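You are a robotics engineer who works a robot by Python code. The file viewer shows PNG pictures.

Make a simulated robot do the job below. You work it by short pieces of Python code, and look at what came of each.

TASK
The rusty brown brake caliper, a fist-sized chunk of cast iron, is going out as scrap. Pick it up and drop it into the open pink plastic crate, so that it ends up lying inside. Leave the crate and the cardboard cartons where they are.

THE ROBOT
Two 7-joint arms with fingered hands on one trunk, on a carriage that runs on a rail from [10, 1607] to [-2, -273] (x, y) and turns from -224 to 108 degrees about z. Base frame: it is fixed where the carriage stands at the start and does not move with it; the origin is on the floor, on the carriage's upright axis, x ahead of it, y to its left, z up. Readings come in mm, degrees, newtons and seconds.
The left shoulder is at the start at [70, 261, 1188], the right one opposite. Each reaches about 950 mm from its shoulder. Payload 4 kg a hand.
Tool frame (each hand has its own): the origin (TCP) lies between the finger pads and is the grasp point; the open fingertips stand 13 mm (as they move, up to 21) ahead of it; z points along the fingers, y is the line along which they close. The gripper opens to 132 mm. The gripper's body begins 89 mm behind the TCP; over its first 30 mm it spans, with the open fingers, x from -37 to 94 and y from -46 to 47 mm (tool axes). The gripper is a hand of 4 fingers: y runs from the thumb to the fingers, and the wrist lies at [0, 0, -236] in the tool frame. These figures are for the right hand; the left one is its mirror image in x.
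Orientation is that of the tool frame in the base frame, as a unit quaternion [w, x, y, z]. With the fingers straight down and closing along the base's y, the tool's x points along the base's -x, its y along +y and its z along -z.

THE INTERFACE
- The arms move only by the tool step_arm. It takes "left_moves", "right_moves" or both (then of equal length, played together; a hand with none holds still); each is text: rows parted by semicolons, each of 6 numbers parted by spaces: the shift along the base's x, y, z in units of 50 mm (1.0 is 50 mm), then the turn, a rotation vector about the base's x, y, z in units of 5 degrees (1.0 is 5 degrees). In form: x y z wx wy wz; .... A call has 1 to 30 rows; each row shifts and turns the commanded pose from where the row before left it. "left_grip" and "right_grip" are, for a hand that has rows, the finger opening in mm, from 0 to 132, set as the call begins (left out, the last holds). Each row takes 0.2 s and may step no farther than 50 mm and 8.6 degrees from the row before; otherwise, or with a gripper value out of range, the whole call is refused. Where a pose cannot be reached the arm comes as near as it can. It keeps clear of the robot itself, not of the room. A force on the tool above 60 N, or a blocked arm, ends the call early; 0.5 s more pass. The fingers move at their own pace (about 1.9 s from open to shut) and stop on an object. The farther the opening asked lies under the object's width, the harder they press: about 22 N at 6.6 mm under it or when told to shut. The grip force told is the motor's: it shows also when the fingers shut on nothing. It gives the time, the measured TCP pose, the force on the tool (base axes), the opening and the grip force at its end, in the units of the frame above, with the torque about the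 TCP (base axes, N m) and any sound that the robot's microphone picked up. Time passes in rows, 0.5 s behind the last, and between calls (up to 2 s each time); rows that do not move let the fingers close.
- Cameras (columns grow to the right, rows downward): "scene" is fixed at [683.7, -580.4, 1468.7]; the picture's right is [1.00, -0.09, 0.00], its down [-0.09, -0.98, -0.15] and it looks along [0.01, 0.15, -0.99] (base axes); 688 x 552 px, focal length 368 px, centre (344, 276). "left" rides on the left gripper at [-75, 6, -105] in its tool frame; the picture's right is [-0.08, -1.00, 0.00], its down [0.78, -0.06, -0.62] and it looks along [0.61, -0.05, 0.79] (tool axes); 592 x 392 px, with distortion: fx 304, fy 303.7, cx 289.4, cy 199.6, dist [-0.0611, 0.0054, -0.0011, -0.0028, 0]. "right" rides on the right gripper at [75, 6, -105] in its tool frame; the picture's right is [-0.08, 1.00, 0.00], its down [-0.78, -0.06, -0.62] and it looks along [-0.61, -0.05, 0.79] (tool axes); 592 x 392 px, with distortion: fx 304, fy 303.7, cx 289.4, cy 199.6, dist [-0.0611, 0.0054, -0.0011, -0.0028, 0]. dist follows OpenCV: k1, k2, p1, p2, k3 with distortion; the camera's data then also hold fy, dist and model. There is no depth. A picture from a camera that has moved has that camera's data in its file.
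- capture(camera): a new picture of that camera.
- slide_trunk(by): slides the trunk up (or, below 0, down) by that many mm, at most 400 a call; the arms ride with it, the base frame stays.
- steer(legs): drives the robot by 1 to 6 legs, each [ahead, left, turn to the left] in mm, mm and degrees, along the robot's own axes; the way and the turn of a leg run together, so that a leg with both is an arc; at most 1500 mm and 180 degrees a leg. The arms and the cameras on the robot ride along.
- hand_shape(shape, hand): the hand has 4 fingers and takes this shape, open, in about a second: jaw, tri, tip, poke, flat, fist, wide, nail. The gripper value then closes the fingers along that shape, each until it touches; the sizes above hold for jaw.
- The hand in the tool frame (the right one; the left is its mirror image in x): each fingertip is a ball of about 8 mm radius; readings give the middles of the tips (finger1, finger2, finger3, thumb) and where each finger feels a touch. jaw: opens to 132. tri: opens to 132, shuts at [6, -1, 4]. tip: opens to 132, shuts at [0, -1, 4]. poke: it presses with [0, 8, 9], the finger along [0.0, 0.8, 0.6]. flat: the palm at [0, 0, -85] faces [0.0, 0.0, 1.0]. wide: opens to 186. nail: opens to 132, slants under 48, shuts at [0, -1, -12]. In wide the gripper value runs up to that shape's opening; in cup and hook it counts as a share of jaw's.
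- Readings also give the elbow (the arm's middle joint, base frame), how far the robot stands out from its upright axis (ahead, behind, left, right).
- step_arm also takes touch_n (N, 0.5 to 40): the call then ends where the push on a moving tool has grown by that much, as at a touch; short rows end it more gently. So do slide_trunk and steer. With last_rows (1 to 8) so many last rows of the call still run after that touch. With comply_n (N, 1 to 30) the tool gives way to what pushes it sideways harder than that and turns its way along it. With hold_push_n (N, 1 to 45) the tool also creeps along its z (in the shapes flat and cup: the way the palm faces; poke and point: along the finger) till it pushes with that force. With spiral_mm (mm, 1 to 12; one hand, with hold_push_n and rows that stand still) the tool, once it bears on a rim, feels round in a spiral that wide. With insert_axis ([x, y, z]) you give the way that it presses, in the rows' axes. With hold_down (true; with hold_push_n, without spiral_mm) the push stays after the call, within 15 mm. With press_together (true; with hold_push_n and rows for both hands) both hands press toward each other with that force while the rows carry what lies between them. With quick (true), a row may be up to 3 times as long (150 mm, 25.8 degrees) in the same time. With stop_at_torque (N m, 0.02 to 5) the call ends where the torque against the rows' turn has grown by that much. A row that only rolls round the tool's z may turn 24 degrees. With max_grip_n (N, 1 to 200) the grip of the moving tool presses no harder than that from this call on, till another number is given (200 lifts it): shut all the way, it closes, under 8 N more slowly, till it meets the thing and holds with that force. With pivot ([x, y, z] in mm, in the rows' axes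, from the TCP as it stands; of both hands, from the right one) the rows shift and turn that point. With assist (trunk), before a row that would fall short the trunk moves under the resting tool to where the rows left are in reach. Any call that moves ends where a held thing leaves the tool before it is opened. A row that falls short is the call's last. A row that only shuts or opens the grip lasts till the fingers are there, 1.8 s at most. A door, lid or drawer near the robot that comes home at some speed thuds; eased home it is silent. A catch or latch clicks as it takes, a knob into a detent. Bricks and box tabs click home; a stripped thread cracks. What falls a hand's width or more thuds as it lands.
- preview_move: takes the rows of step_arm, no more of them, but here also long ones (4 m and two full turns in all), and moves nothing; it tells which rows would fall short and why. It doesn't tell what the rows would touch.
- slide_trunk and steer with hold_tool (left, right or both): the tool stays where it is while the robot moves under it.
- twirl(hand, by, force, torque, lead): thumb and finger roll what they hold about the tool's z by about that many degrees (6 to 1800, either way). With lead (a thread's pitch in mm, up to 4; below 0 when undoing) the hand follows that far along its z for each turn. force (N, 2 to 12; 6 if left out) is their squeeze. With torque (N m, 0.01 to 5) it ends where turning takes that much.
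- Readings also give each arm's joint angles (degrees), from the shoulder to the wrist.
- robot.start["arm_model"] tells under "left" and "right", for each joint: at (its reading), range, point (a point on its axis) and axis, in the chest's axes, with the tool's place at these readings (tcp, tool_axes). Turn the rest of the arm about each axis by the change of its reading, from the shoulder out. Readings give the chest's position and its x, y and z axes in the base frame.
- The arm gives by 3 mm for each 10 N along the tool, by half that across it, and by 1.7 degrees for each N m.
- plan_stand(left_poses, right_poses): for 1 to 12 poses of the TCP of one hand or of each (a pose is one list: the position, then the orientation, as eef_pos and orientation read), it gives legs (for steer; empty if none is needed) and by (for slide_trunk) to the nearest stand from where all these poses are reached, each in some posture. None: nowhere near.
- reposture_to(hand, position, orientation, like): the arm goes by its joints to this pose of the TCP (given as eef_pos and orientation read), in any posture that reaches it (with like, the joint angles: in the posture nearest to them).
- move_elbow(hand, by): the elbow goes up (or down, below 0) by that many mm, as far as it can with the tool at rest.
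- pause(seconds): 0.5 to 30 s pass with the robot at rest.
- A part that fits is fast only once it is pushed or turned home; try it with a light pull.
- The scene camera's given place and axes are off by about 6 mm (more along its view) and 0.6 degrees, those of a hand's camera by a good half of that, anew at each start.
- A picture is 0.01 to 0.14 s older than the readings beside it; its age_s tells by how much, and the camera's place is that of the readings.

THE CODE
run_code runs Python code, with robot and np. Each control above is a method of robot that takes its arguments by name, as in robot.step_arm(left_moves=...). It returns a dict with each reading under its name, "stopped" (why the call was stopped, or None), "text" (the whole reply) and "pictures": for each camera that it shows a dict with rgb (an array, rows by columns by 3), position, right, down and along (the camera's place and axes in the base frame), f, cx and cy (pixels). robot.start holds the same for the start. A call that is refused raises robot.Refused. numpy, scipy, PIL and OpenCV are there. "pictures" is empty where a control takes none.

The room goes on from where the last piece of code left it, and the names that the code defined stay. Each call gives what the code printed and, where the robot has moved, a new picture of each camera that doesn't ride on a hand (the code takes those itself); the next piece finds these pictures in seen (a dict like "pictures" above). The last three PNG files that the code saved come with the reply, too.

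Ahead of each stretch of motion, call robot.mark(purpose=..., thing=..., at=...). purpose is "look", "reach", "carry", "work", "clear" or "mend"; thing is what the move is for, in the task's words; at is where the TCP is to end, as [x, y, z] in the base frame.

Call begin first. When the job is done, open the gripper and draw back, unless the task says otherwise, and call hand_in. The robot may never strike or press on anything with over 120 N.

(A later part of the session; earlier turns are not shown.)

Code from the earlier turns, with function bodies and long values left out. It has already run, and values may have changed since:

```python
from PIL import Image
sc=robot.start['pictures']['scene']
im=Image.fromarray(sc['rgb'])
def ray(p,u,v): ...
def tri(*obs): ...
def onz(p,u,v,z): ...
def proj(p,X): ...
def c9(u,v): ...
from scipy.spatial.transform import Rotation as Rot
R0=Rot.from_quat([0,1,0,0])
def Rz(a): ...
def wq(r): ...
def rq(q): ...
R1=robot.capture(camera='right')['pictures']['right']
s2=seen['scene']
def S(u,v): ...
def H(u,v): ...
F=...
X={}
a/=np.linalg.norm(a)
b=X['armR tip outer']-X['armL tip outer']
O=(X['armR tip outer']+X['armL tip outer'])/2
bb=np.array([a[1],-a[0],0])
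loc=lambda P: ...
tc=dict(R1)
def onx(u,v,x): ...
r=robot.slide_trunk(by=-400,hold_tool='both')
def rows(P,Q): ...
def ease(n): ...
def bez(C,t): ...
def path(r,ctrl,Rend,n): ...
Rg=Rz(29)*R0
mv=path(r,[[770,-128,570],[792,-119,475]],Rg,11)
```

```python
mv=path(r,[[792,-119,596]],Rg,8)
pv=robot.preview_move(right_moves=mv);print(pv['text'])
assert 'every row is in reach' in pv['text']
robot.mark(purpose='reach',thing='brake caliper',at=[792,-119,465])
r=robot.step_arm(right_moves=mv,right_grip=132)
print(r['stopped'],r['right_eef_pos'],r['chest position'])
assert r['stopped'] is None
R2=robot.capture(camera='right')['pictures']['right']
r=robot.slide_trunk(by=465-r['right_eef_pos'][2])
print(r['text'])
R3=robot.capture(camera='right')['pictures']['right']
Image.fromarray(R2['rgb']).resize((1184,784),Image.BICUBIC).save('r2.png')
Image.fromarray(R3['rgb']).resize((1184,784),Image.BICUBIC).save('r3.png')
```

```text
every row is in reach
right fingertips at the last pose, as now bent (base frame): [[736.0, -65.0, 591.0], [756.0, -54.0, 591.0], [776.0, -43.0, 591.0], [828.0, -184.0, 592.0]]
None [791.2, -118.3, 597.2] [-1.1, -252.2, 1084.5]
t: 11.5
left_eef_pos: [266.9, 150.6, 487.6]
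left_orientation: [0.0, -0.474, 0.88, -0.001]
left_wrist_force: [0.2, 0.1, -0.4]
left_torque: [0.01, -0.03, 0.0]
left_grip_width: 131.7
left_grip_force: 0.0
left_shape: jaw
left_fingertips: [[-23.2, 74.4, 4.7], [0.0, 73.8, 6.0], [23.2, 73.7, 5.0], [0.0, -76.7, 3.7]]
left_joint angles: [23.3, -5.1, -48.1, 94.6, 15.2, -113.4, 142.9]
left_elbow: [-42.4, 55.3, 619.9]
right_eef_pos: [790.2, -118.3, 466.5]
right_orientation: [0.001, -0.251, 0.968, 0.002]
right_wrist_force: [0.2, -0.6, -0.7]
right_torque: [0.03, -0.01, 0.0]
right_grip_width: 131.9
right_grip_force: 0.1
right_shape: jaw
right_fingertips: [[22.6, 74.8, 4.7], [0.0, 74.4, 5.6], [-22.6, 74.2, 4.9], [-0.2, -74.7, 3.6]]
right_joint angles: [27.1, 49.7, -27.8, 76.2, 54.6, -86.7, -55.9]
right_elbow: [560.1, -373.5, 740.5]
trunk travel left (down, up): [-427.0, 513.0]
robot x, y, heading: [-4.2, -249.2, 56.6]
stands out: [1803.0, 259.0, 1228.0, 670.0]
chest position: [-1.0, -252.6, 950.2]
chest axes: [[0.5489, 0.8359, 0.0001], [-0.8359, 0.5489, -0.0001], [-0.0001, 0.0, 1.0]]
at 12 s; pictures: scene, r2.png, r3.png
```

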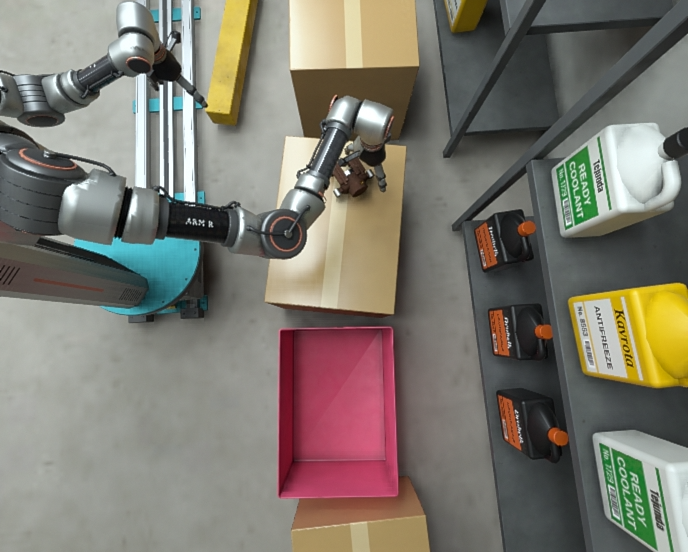

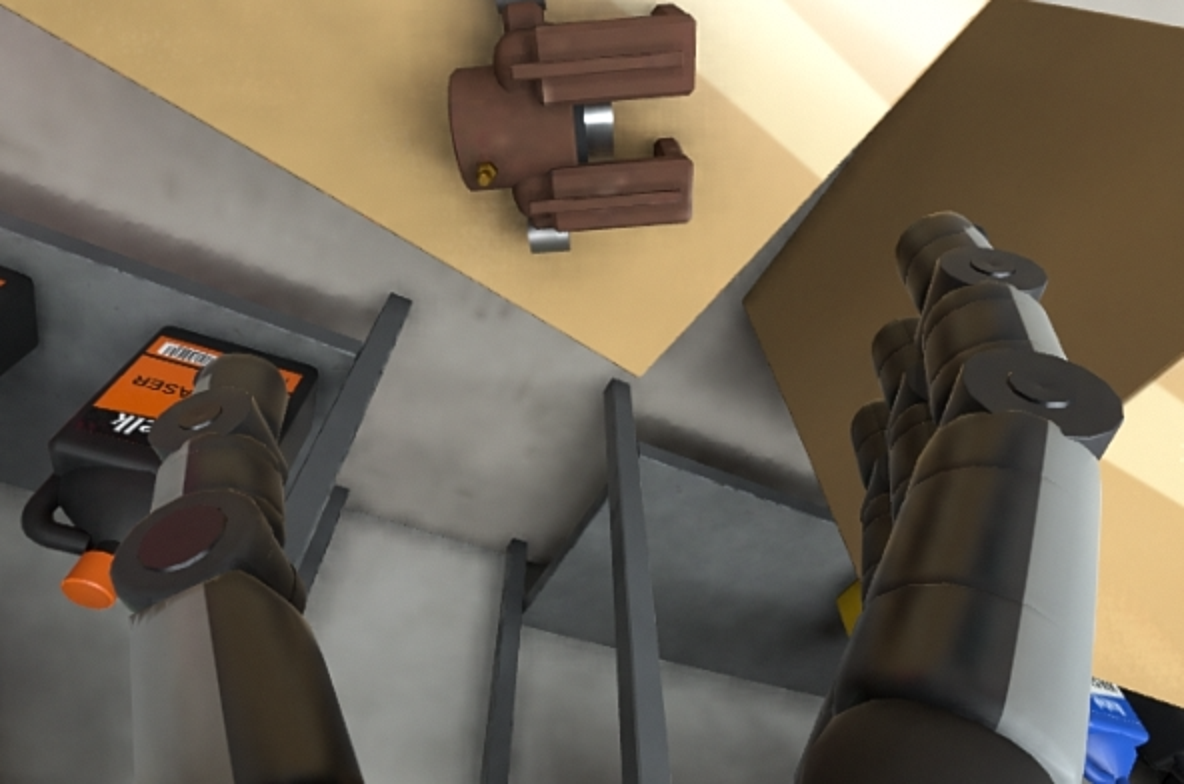

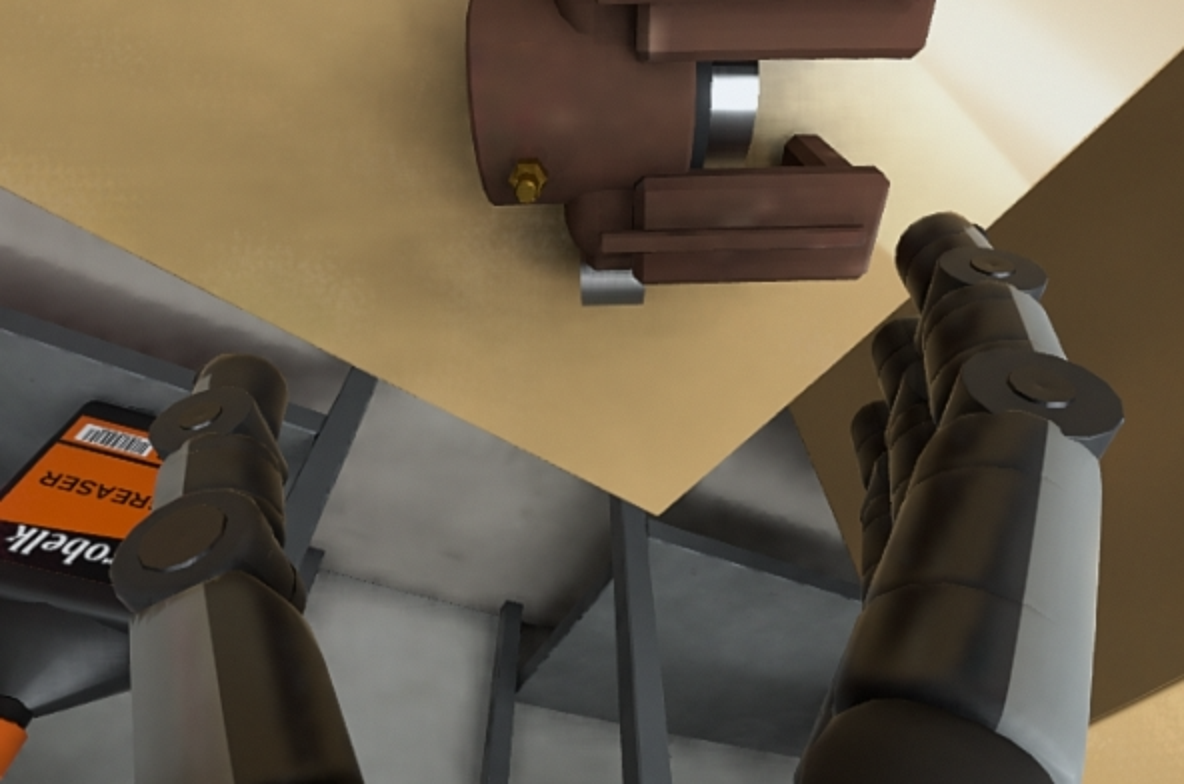

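```python
s3=seen['scene']
R4=robot.capture(camera='right')['pictures']['right']
Image.fromarray(R4['rgb']).resize((1184,784),Image.BICUBIC).save('r4.png')
for n,p in (('R2',R2),('R3',R3),('R4',R4)): print(n,p['position'],p['along'],p['age_s'])
print('corner',onz(R2,641/2,376/2,349),onz(R3,660/2,516/2,349))
print('R2 armR tip outer',onz(R2,692/2,221/2,408),'inner',onz(R2,690/2,157/2,408),'bleeder',onz(R2,485/2,178/2,422))
print('R3 armR tip outer',onz(R3,866/2,277/2,408),'inner',onz(R3,886/2,172/2,408),'bleeder',onz(R3,527/2,190/2,422))
A=Image.fromarray(s2['rgb']).crop((300,110,420,230)).resize((720,720),Image.LANCZOS)
B=Image.fromarray(s3['rgb']).crop((300,110,420,230)).resize((720,720),Image.LANCZOS)
W=Image.new('RGB',(1440,720));W.paste(A,(0,0));W.paste(B,(720,0));W.save('cmp.png')
```

```text
R2 [ 724.2 -149.7  702.7] [ 0.5586  0.2606 -0.7874] 0.04
R3 [ 723.3 -149.4  571.9] [ 0.5601  0.2582 -0.7872] 0.015
R4 [ 723.3 -149.4  571.9] [ 0.5601  0.2582 -0.7872] 0.015
corner [ 9.375e+02 -7.000e-01  3.490e+02] [937.8  -1.4 349. ]
R2 armR tip outer [805.9 -47.4 408. ] inner [778.8 -64.5 408. ] bleeder [ 823.7 -149.4  422. ]
R3 armR tip outer [761.5 -36.2 408. ] inner [734.3 -52.3 408. ] bleeder [ 775.3 -139.3  422. ]
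at 12 s; pictures: r4.png, cmp.png
```

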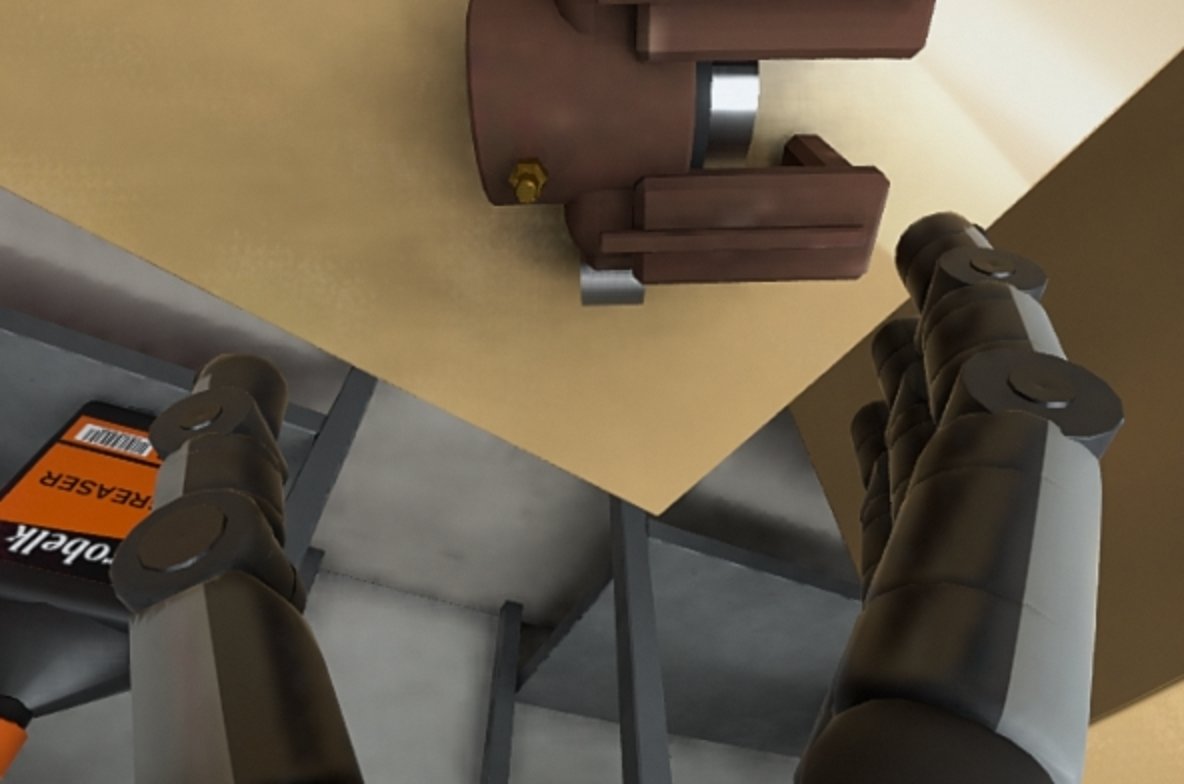

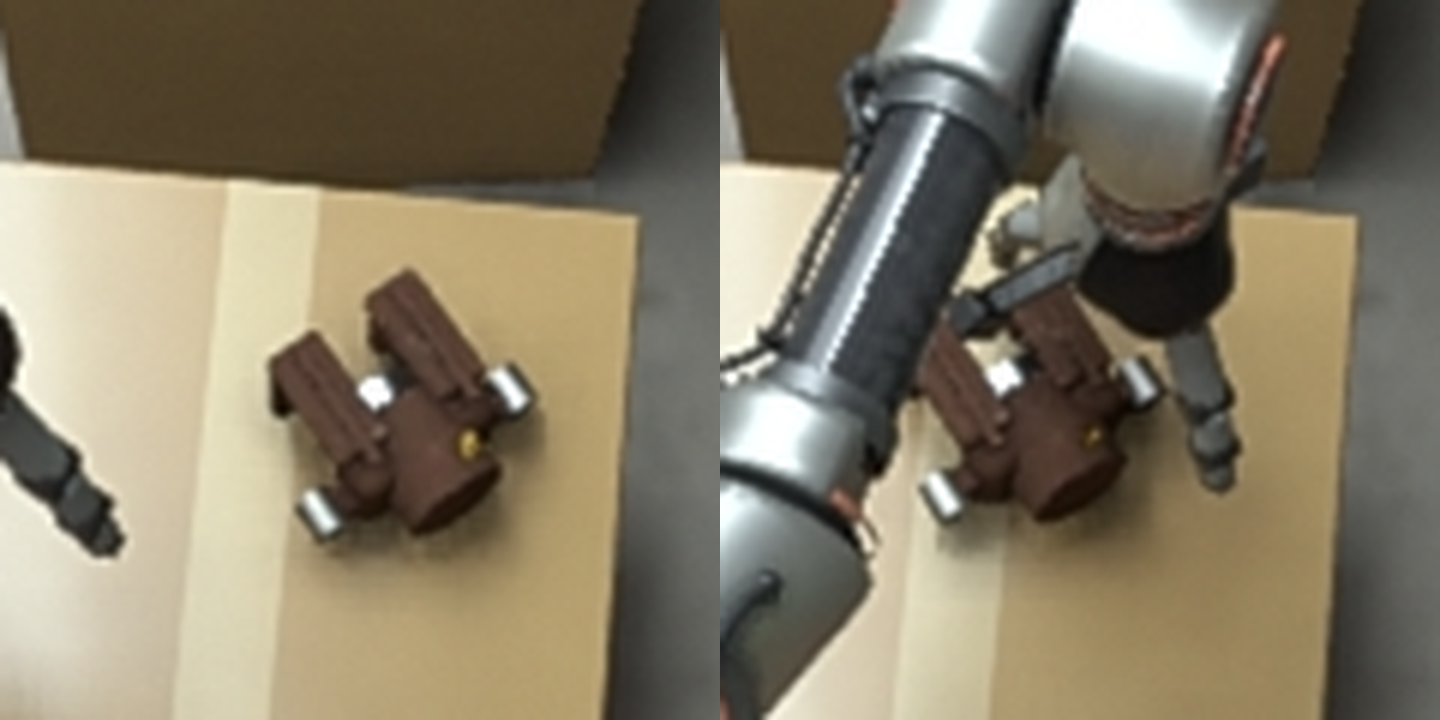

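```python
def S3(u,v): return (s3,300+(u-720)/6-0.5,110+v/6-0.5)
def H3(u,v): return (R3,u/2-0.25,v/2-0.25)
def H2(u,v): return (R2,u/2-0.25,v/2-0.25)
print('bleeder',tri(S3(1094,436),H3(527,190)))
print('pinR',tri(S3(1137,383),H3(612,283)))
for z in (406,409):
    P={k:onz(*H3(*uv),z) for k,uv in {'R out tip':(866,277),'R out root':(645,283),'R in tip':(876,168),'R in root':(645,178),'L in tip':(915,57),'L in root':(650,57),'endR a':(889,182),'endR b':(868,272),'endL a':(925,48),'endL b':(935,0),'cyl end':(470,80),'rib root':(603,242),'rib tip':(862,236)}.items()}
    ds=[P['R out tip']-P['R out root'],P['R in tip']-P['R in root'],P['L in tip']-P['L in root'],P['rib tip']-P['rib root'],]
    print(z,[round(np.degrees(np.arctan2(d[1],d[0])),1) for d in ds], np.degrees(np.arctan2(*(P['endR b']-P['endL b'])[[1,0]])))
    ang=np.mean([np.arctan2(d[1],d[0]) for d in ds]);a=np.array([np.cos(ang),np.sin(ang),0]);bb=np.array([a[1],-a[0],0])
    T=np.array(r['right_eef_pos'])
    for k,v in P.items(): print('  ',k,v,round((v-T)@a,1),round((v-T)@bb,1))
for z in (380,395,405): 
    for uv in ((468,30),(472,110),(480,170),(492,200)):
        v=onz(*H3(*uv),z);print('cyl',z,uv,round((v-T)@a,1),round((v-T)@bb,1))
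Image.fromarray((255*(R3['rgb']/255)**0.7).astype(np.uint8)).crop((220,0,480,165)).resize((1300,825),Image.LANCZOS).save('crop.png')
```

```text
bleeder (array([ 777.3, -139.3,  415. ]), [0.5, 0.5])
pinR (array([ 804.7, -100. ,  386.3]), [0.8, 0.8])
406 [np.float64(116.7), np.float64(117.9), np.float64(115.9), np.float64(116.5)] 26.960684295530616
   R out tip [761.9 -35.1 406. ] 87.0 12.2
   R out root [792.3 -95.5 406. ] 19.4 12.1
   R in tip [734.8 -54.6 406. ] 81.8 -20.8
   R in root [ 764.4 -110.5  406. ] 18.6 -19.5
   L in tip [708.7 -63.9 406. ] 85.3 -48.3
   L in root [ 737.6 -123.3  406. ] 19.2 -49.2
   endR a [736.2 -48.6 406. ] 86.5 -16.8
   endR b [760.4 -35.7 406. ] 87.2 10.6
   endL a [706. -63. 406.] 87.3 -50.3
   endL b [696.9 -68.  406. ] 86.9 -60.7
   cyl end [ 760.8 -161.5  406. ] -25.3 -45.7
   rib root [ 785.8 -112.8  406. ] 6.9 -1.5
   rib tip [752.1 -45.1 406. ] 82.5 -1.1
409 [np.float64(116.8), np.float64(117.8), np.float64(115.9), np.float64(116.5)] 27.041283901295426
   R out tip [761.2 -37.2 409. ] 85.5 10.6
   R out root [791.1 -96.5 409. ] 19.1 10.6
   R in tip [734.6 -56.3 409. ] 80.4 -21.7
   R in root [ 763.6 -111.2  409. ] 18.3 -20.6
   L in tip [709.  -65.4 409. ] 83.8 -48.7
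   L in root [ 737.3 -123.8  409. ] 18.9 -49.7
   endR a [735.9 -50.5 409. ] 85.0 -18.0
   endR b [759.7 -37.7 409. ] 85.7 9.0
   endL a [706.3 -64.6 409. ] 85.7 -50.8
   endL b [697.4 -69.5 409. ] 85.3 -60.9
   cyl end [ 760.1 -161.3  409. ] -24.9 -46.2
   rib root [ 784.7 -113.5  409. ] 6.8 -2.8
   rib tip [751.5 -47.  409. ] 81.1 -2.5
cyl 380 (468, 30) -28.5 -54.1
cyl 380 (472, 110) -30.3 -33.2
cyl 380 (480, 170) -30.3 -15.5
cyl 380 (492, 200) -27.8 -5.8
cyl 395 (468, 30) -26.1 -55.6
cyl 395 (472, 110) -27.7 -36.4
cyl 395 (480, 170) -27.8 -20.0
cyl 395 (492, 200) -25.4 -11.1
cyl 405 (468, 30) -24.4 -56.7
cyl 405 (472, 110) -26.1 -38.5
cyl 405 (480, 170) -26.0 -23.1
cyl 405 (492, 200) -23.8 -14.7
at 12 s; pictures: crop.png
```

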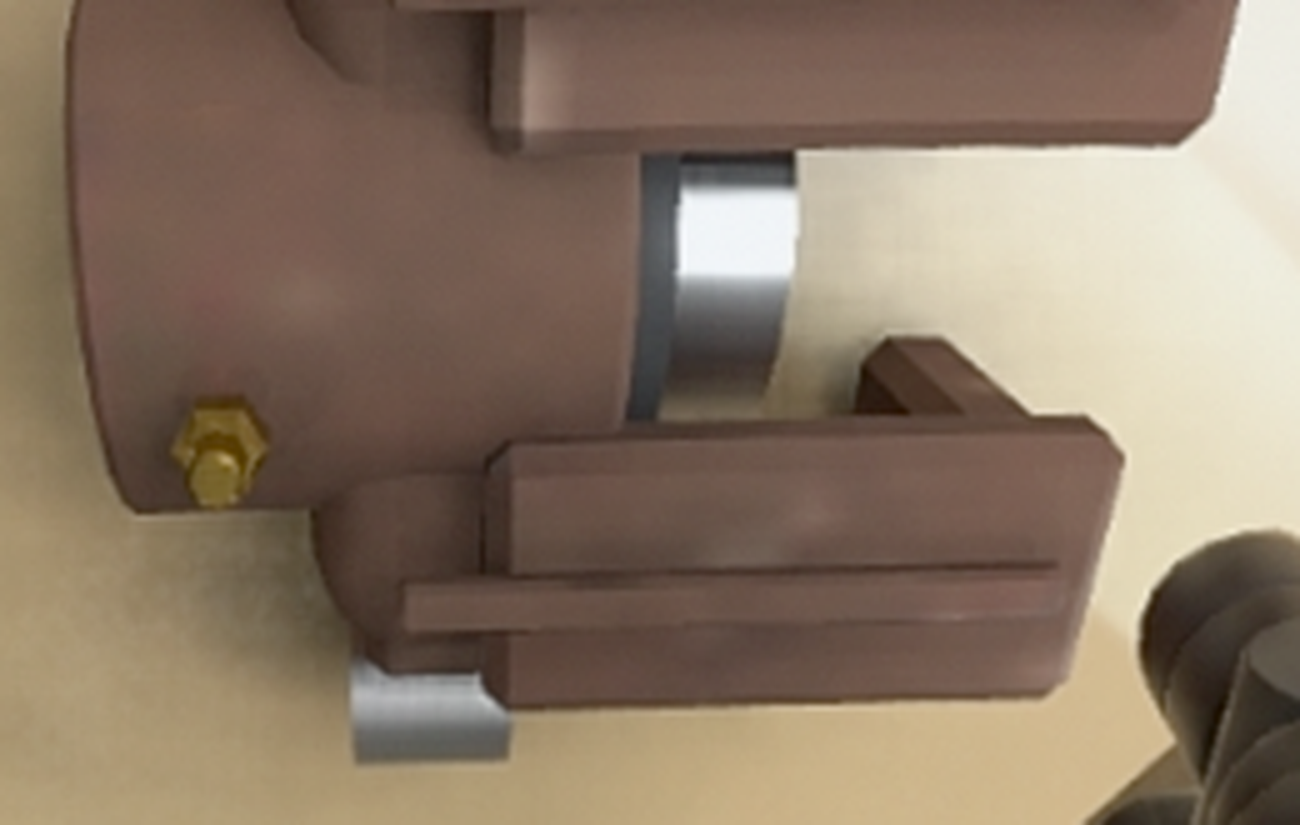

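```python
Rg=Rz(26.8)*R0
G=np.array([745.4,-106.9,395])
mv=path(r,[[G[0],G[1],462],[G[0],G[1],434]],Rg,5)
robot.mark(purpose='reach',thing='brake caliper',at=G.tolist())
r=robot.step_arm(right_moves=mv)
print(r['stopped'],r['right_eef_pos'],r['right_orientation'],r['right_wrist_force'],r['chest position'])
R5=robot.capture(camera='right')['pictures']['right']
Image.fromarray(R5['rgb']).resize((1184,784),Image.BICUBIC).save('r5.png')
```

```text
None [745.8, -106.9, 431.7] [0.001, -0.23, 0.973, -0.002] [-0.5, -0.8, -0.4] [-0.8, -252.6, 950.1]
at 13 s; pictures: scene, r5.png
```

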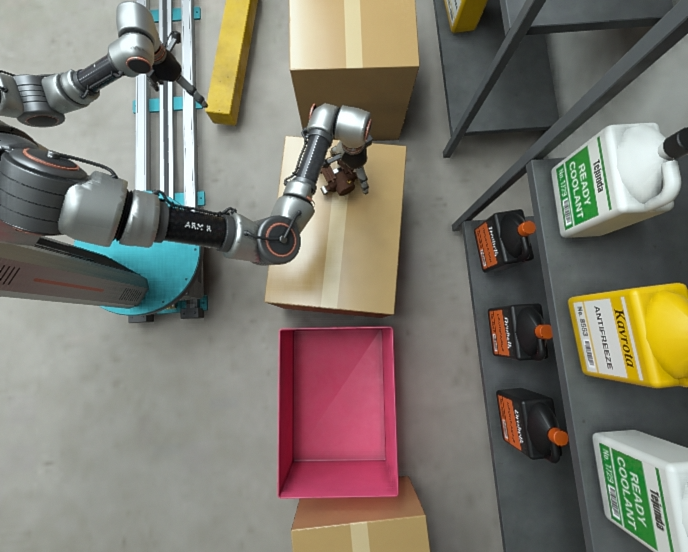

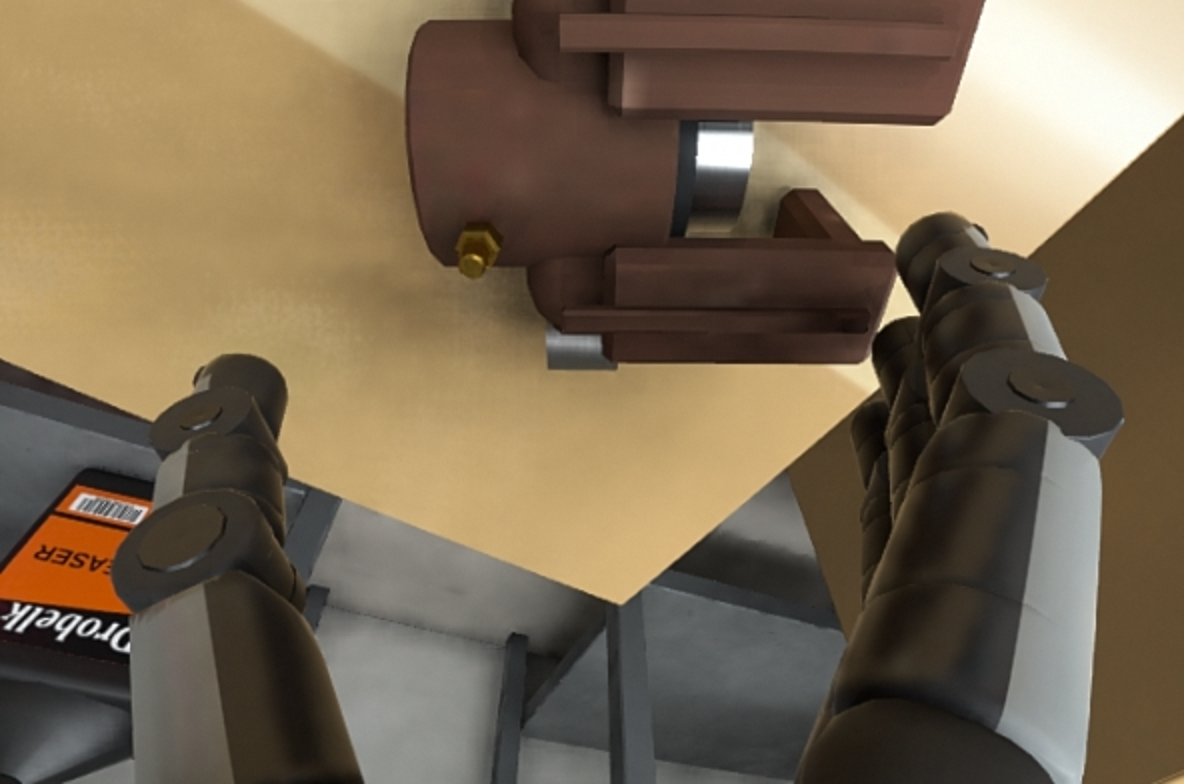

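```python
R6=robot.capture(camera='right')['pictures']['right']
Image.fromarray(R6['rgb']).resize((1184,784),Image.BICUBIC).save('r6.png')
print(np.abs(R6['rgb'].astype(float)-R5['rgb']).mean(), R5['position'],R6['position'])
def H5(u,v): return (R5,u/2-0.25,v/2-0.25)
print('corner',onz(*H5(622,605),349))
z=407.5
P={k:onz(*H5(*uv),z) for k,uv in {'R out tip':(860,362),'R out root':(615,362),'R in tip':(880,241),'R in root':(617,248),'L in tip':(938,124),'L in root':(625,116),'endR a':(896,256),'endR b':(868,355),'endL a':(950,113),'endL b':(983,0),'cyl end':(410,130),'rib root':(563,321),'rib tip':(865,322),'ribL root':(560,33),'ribL tip':(950,41)}.items()}
ds=[P['R out tip']-P['R out root'],P['R in tip']-P['R in root'],P['L in tip']-P['L in root'],P['rib tip']-P['rib root'],P['ribL tip']-P['ribL root']]
print([round(np.degrees(np.arctan2(d[1],d[0])),1) for d in ds], np.degrees(np.arctan2(*(P['endR b']-P['endL b'])[[1,0]])))
ang=np.mean([np.arctan2(d[1],d[0]) for d in ds]);a=np.array([np.cos(ang),np.sin(ang),0]);bb=np.array([a[1],-a[0],0])
T=np.array(r['right_eef_pos'])
for k,v in P.items(): print('  ',k,v,round((v-T)@a,1),round((v-T)@bb,1))
print('bleeder',onz(*H5(473,264),422))
```

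```text
4.920108246001103 [ 677.  -134.9  536.8] [ 677.  -134.9  536.8]
corner [936.4  -4.8 349. ]
[np.float64(112.4), np.float64(114.4), np.float64(112.0), np.float64(112.2), np.float64(112.4)] 22.13662552760285
   R out tip [731.9 -33.5 407.5] 73.1 15.5
   R out root [756.4 -93.  407.5] 8.7 15.1
   R in tip [702.6 -50.6 407.5] 68.6 -18.2
   R in root [ 727.5 -105.5  407.5] 8.3 -16.3
   L in tip [676.9 -55.8 407.5] 73.7 -43.9
   L in root [ 701.  -115.5  407.5] 9.3 -44.7
   endR a [704.1 -44.7 407.5] 73.5 -14.5
   endR b [729.3 -33.  407.5] 74.6 13.3
   endL a [674.2 -54.9 407.5] 75.6 -46.0
   endL b [655.8 -62.9 407.5] 75.3 -66.1
   cyl end [ 719.8 -154.8  407.5] -34.2 -42.5
   rib root [ 750.  -109.9  407.5] -4.4 2.7
   rib tip [721.5 -40.1 407.5] 71.0 3.3
   ribL root [ 692.2 -132.8  407.5] -3.2 -59.4
   ribL tip [663.9 -64.  407.5] 71.1 -59.0
bleeder [ 736.2 -134.6  422. ]
at 13 s; pictures: r6.png
```

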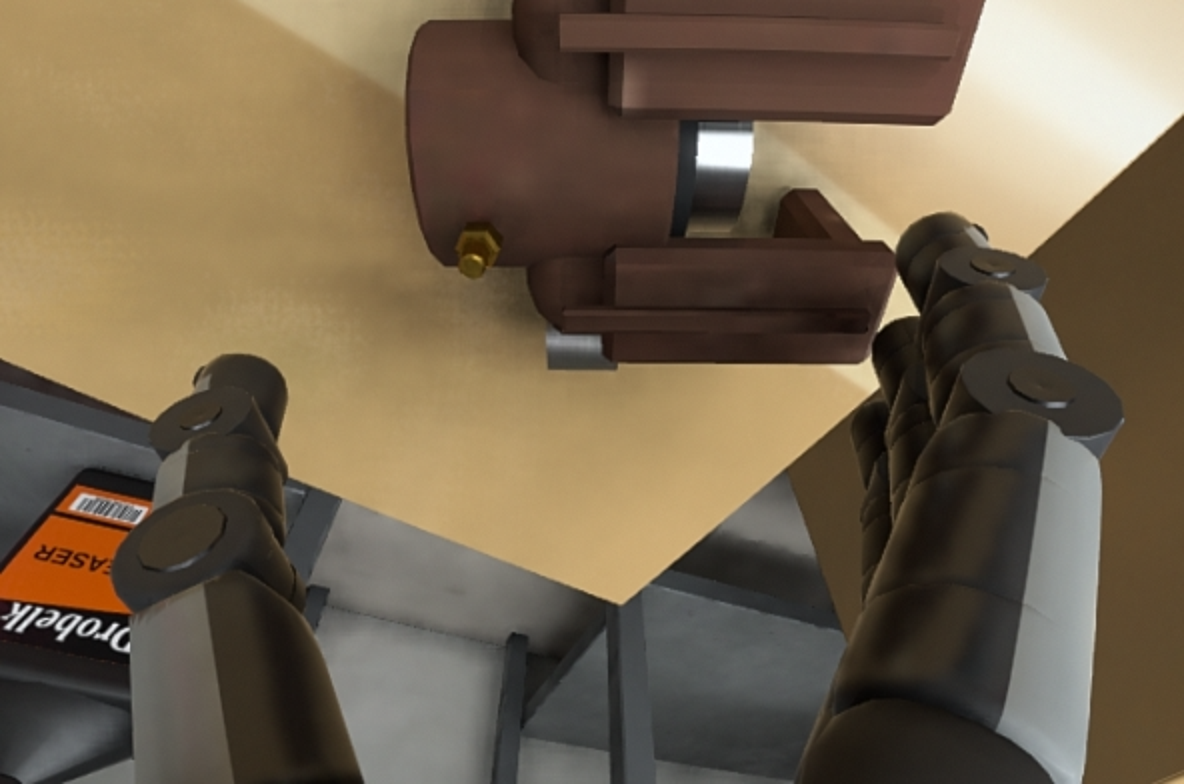

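```python
r=robot.pause(seconds=1.0)
print(r['t'],r['right_eef_pos'],r['right_orientation'],r['right_wrist_force'])
R7=robot.capture(camera='right')['pictures']['right']
Image.fromarray(R7['rgb']).resize((1184,784),Image.BICUBIC).save('r7.png')
print(R7['position'],R7['along'],R5['along'])
```

```text
13.9 [746.0, -107.0, 432.0] [0.001, -0.23, 0.973, -0.002] [0.3, 0.1, 0.5]
[ 677.1 -135.1  537. ] [ 0.5741  0.2315 -0.7854] [ 0.5734  0.2311 -0.786 ]
at 14 s; pictures: scene, r7.png
```

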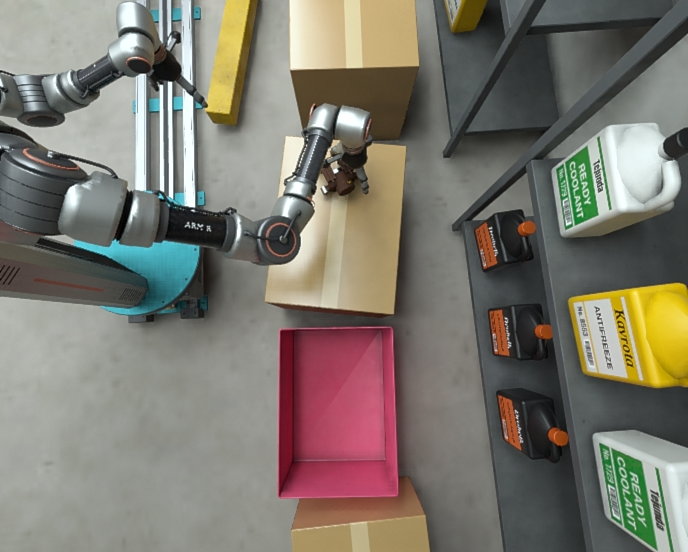

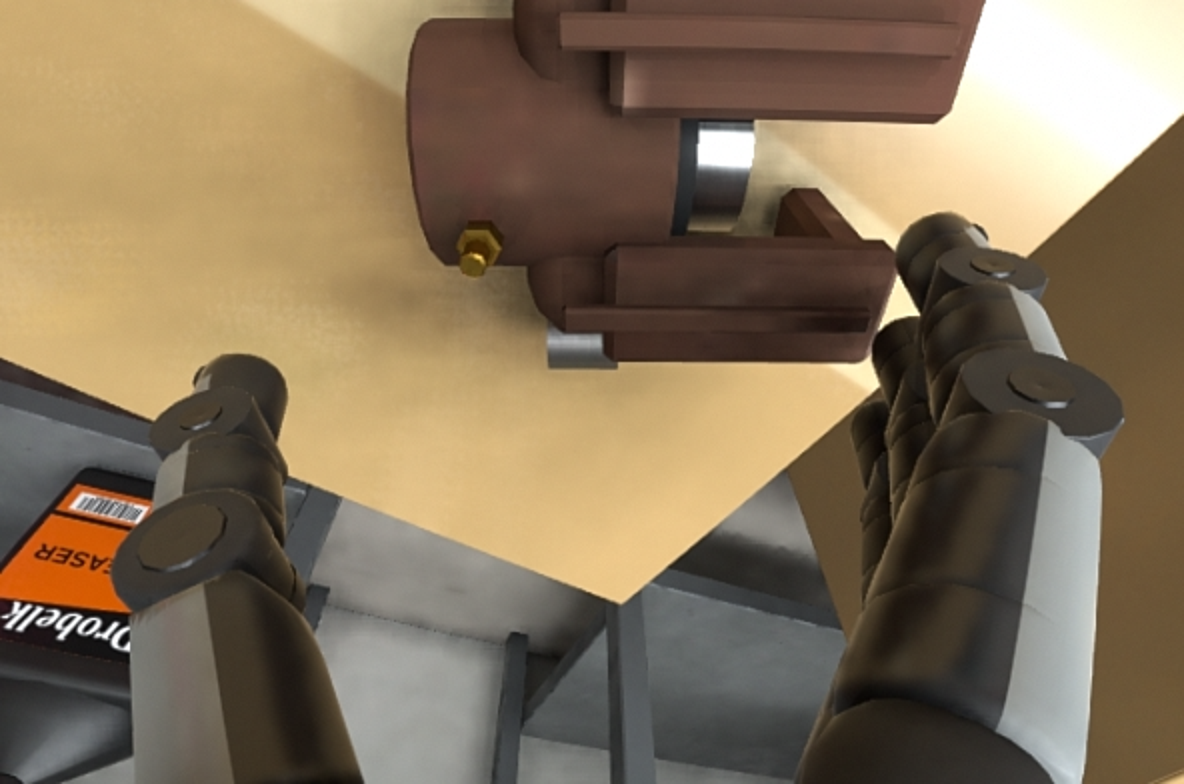

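```python
Rg=Rz(22.3)*R0
G=np.array([710.0,-99.9,395])
p0=np.array(r['right_eef_pos']);q0=rq(r['right_orientation']);rv=(Rg*q0.inv()).as_rotvec()
fr=[0,0.3,0.6,0.85,0.97,1,1,1];zs=[p0[2],432,431,428,423,415,405,395]
mv=rows([np.r_[(p0+(G-p0)*f)[:2],z] for f,z in zip(fr,zs)],[Rot.from_rotvec(rv*f)*q0 for f in fr])
robot.mark(purpose='reach',thing='brake caliper',at=G.tolist())
r=robot.step_arm(right_moves=mv,touch_n=6)
print(r['text'])
R8=robot.capture(camera='right')['pictures']['right']
Image.fromarray(R8['rgb']).resize((1184,784),Image.BICUBIC).save('r8.png')
```

```text
t: 16.9
left_eef_pos: [265.5, 149.3, 485.2]
left_orientation: [0.0, -0.474, 0.88, -0.001]
left_wrist_force: [-0.7, -0.7, 1.1]
left_torque: [-0.01, 0.03, 0.01]
left_grip_width: 131.7
left_grip_force: 0.0
left_shape: jaw
left_fingertips: [[-23.2, 74.4, 4.7], [0.0, 73.8, 6.0], [23.2, 73.7, 5.0], [0.0, -76.7, 3.7]]
left_joint angles: [23.3, -5.1, -48.1, 94.6, 15.2, -113.3, 142.9]
left_elbow: [-46.3, 56.9, 620.8]
right_eef_pos: [710.7, -98.2, 396.5]
right_orientation: [-0.003, -0.192, 0.981, 0.0]
right_wrist_force: [-0.6, 0.6, 0.5]
right_torque: [-0.02, -0.01, 0.0]
right_grip_width: 131.9
right_grip_force: 0.0
right_shape: jaw
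right_fingertips: [[22.6, 74.8, 4.7], [0.0, 74.4, 5.6], [-22.6, 74.2, 4.9], [-0.2, -74.7, 3.6]]
right_joint angles: [18.7, 44.4, -29.2, 82.6, 48.0, -82.6, -40.6]
right_elbow: [526.1, -375.2, 696.9]
right joints allow a turn about the tool's z of: [280.0, -140.0]
trunk travel left (down, up): [-427.0, 513.0]
robot x, y, heading: [-4.2, -249.2, 56.6]
stands out: [1803.0, 259.0, 1228.0, 591.0]
chest position: [-0.8, -252.6, 950.1]
chest axes: [[0.5489, 0.8359, 0.0], [-0.8359, 0.5489, 0.0001], [0.0001, 0.0, 1.0]]
at 17 s; pictures: scene, r8.png
```

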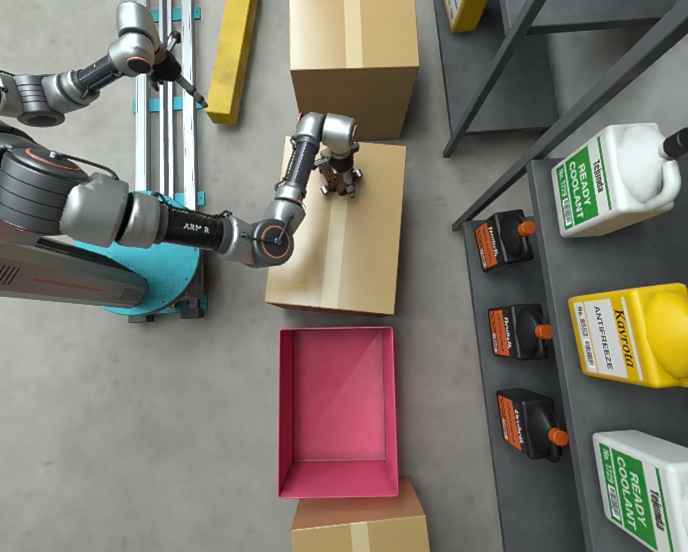

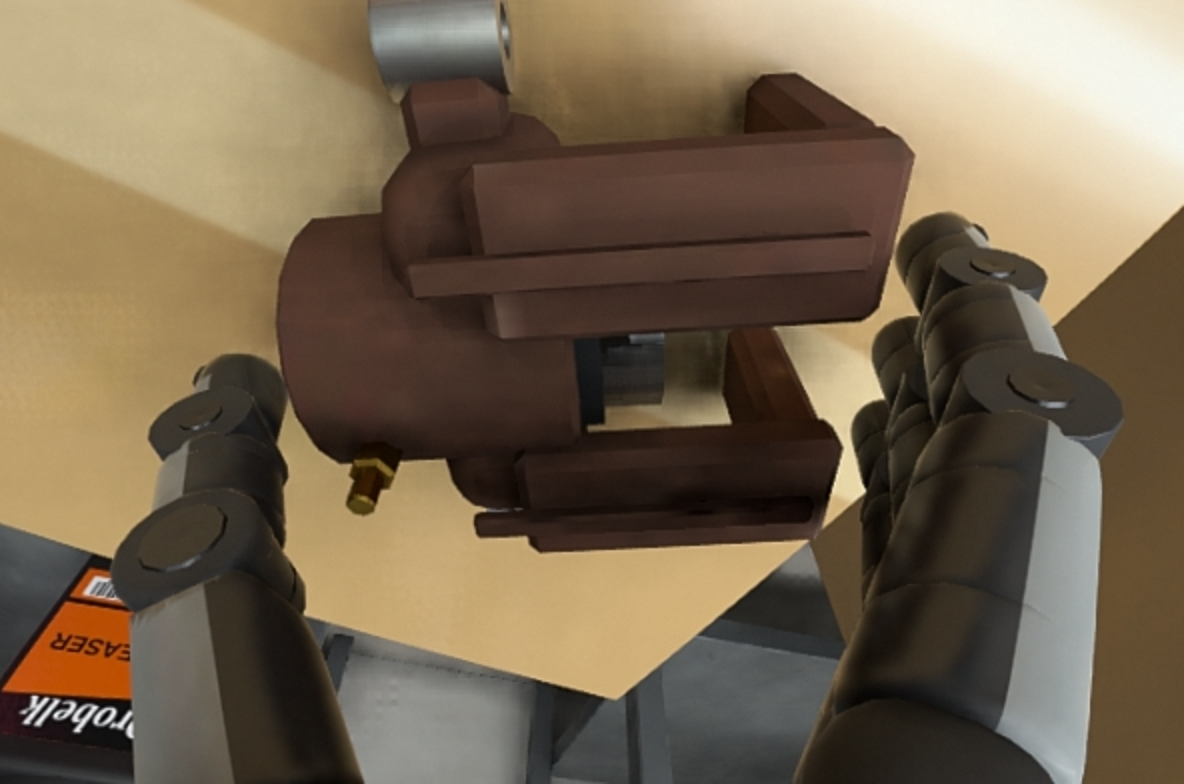

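```python
robot.mark(purpose='reach',thing='brake caliper',at=G.tolist())
r=robot.step_arm(right_moves='0 0 0 0 0 0',right_grip=0)
print('\n'.join(l for l in r['text'].split('\n') if not l.startswith('left')))
R9=robot.capture(camera='right')['pictures']['right']
Image.fromarray(R9['rgb']).resize((1184,784),Image.BICUBIC).save('r9.png')
```

```text
t: 18.6
right_eef_pos: [710.8, -98.5, 396.6]
right_orientation: [-0.002, -0.192, 0.981, 0.0]
right_wrist_force: [0.9, -0.5, -0.1]
right_mean force: [-0.11, -0.07, -0.04]
right_torque: [-0.01, 0.0, 0.0]
right_grip_width: 109.5
right_grip_force: 0.0
right_shape: jaw
right_fingertips: [[22.8, 63.9, 4.7], [-0.2, 54.5, 5.4], [-22.8, 63.7, 5.2], [0.3, -65.5, 3.8]]
right_joint angles: [18.6, 44.4, -29.2, 82.6, 48.0, -82.6, -40.6]
right_elbow: [528.8, -379.3, 697.3]
right joints allow a turn about the tool's z of: [280.0, -140.0]
trunk travel left (down, up): [-427.0, 513.0]
robot x, y, heading: [-4.2, -249.2, 56.6]
stands out: [1803.0, 259.0, 1228.0, 591.0]
chest position: [-0.9, -252.6, 950.1]
chest axes: [[0.549, 0.8359, 0.0], [-0.8359, 0.549, 0.0], [0.0, 0.0, 1.0]]
at 19 s; pictures: scene, r9.png
```

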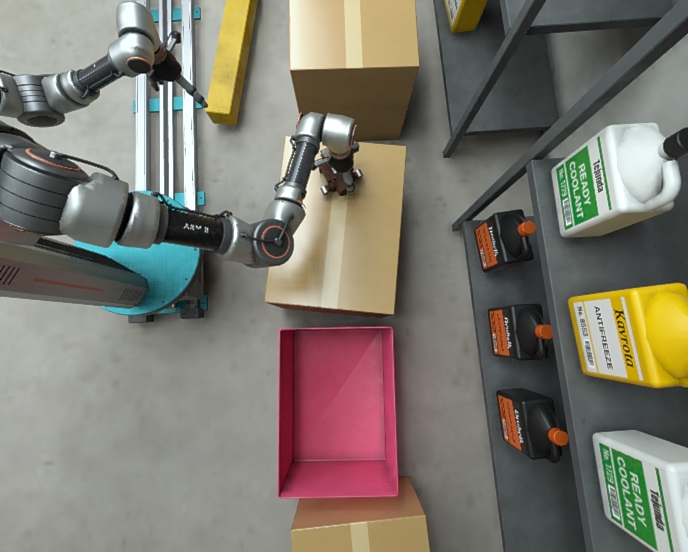

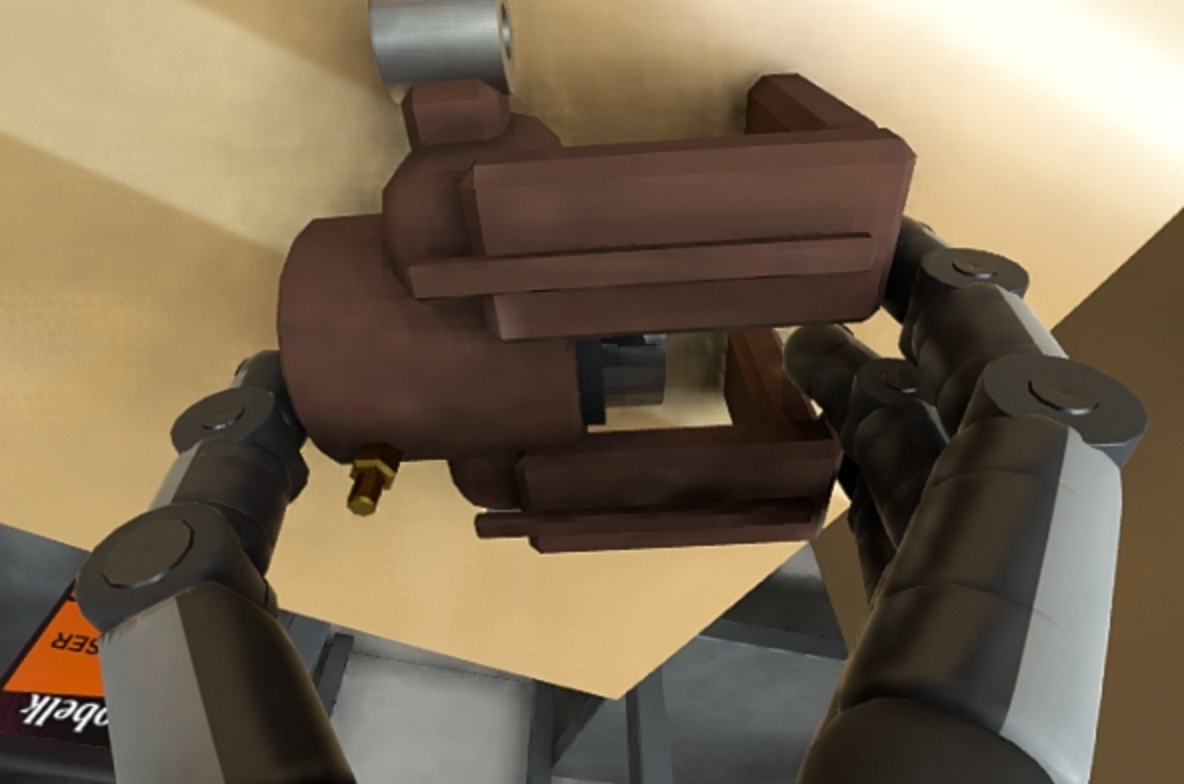

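```python
def show(r): print('\n'.join(l for l in r['text'].split('\n') if not l.startswith(('left','chest axes','stands','robot x'))))
def snap(n):
    p=robot.capture(camera='right')['pictures']['right']
    Image.fromarray(p['rgb']).resize((1184,784),Image.BICUBIC).save(n+'.png');return p
r=robot.pause(seconds=0.6)
show(r);R10=snap('r10')
```

```text
t: 20.8
right_eef_pos: [710.8, -98.5, 396.8]
right_orientation: [-0.002, -0.192, 0.981, 0.0]
right_wrist_force: [0.0, 0.5, 0.8]
right_mean force: [-0.27, -0.08, 0.55]
right_torque: [-0.03, -0.03, -0.03]
right_grip_width: 96.4
right_grip_force: 0.1
right_shape: jaw
right_fingertips: [[22.8, 63.9, 4.7], [0.0, 27.8, 6.6], [-22.8, 63.7, 5.2], [-0.7, -66.5, 4.1]]
right_touch: [-, [-0.2, 18.6, 4.5], -, [0.5, -55.5, -11.8]]
right_joint angles: [18.7, 44.4, -29.2, 82.7, 48.0, -82.7, -40.6]
right_elbow: [528.8, -379.3, 697.3]
trunk travel left (down, up): [-427.0, 513.0]
chest position: [-0.9, -252.6, 950.1]
at 21 s; pictures: scene, r10.png
```

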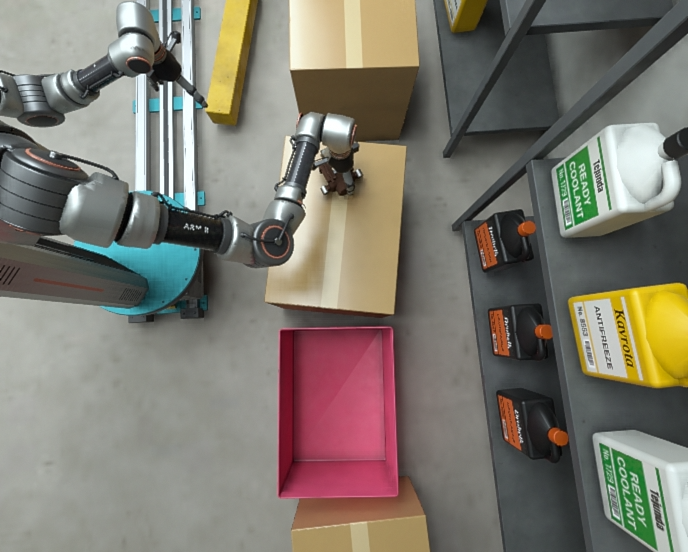

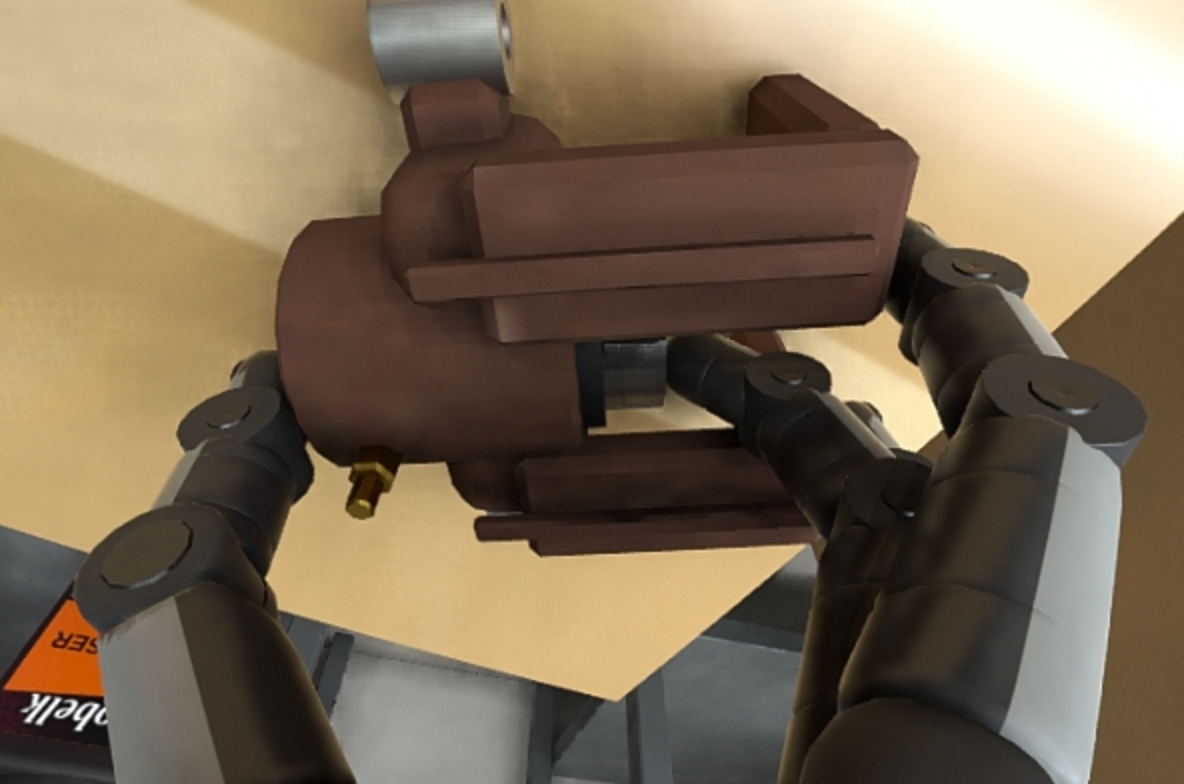

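```python
r=robot.pause(seconds=0.6)
show(r);R10=snap('r10')
```

```text
t: 21.4
right_eef_pos: [713.2, -99.0, 395.9]
right_orientation: [-0.002, -0.192, 0.981, 0.001]
right_wrist_force: [1.7, -3.6, -0.6]
right_mean force: [0.64, -1.56, 0.14]
right_torque: [0.23, 0.14, 0.03]
right_grip_width: 91.1
right_grip_force: 22.4
right_shape: jaw
right_fingertips: [[22.5, 62.8, 4.7], [-0.2, 26.0, 5.0], [-23.1, 62.9, 5.7], [0.2, -60.7, 3.7]]
right_touch: [[22.5, 58.1, 4.5], [0.1, 21.0, 4.2], [-23.0, 58.3, 5.4], [0.4, -53.4, 0.3]]
right_joint angles: [18.5, 44.5, -29.1, 82.6, 48.2, -82.4, -40.7]
right_elbow: [525.6, -380.7, 693.7]
trunk travel left (down, up): [-427.0, 513.0]
chest position: [-0.8, -252.8, 950.1]
at 21 s; pictures: scene, r10.png
```

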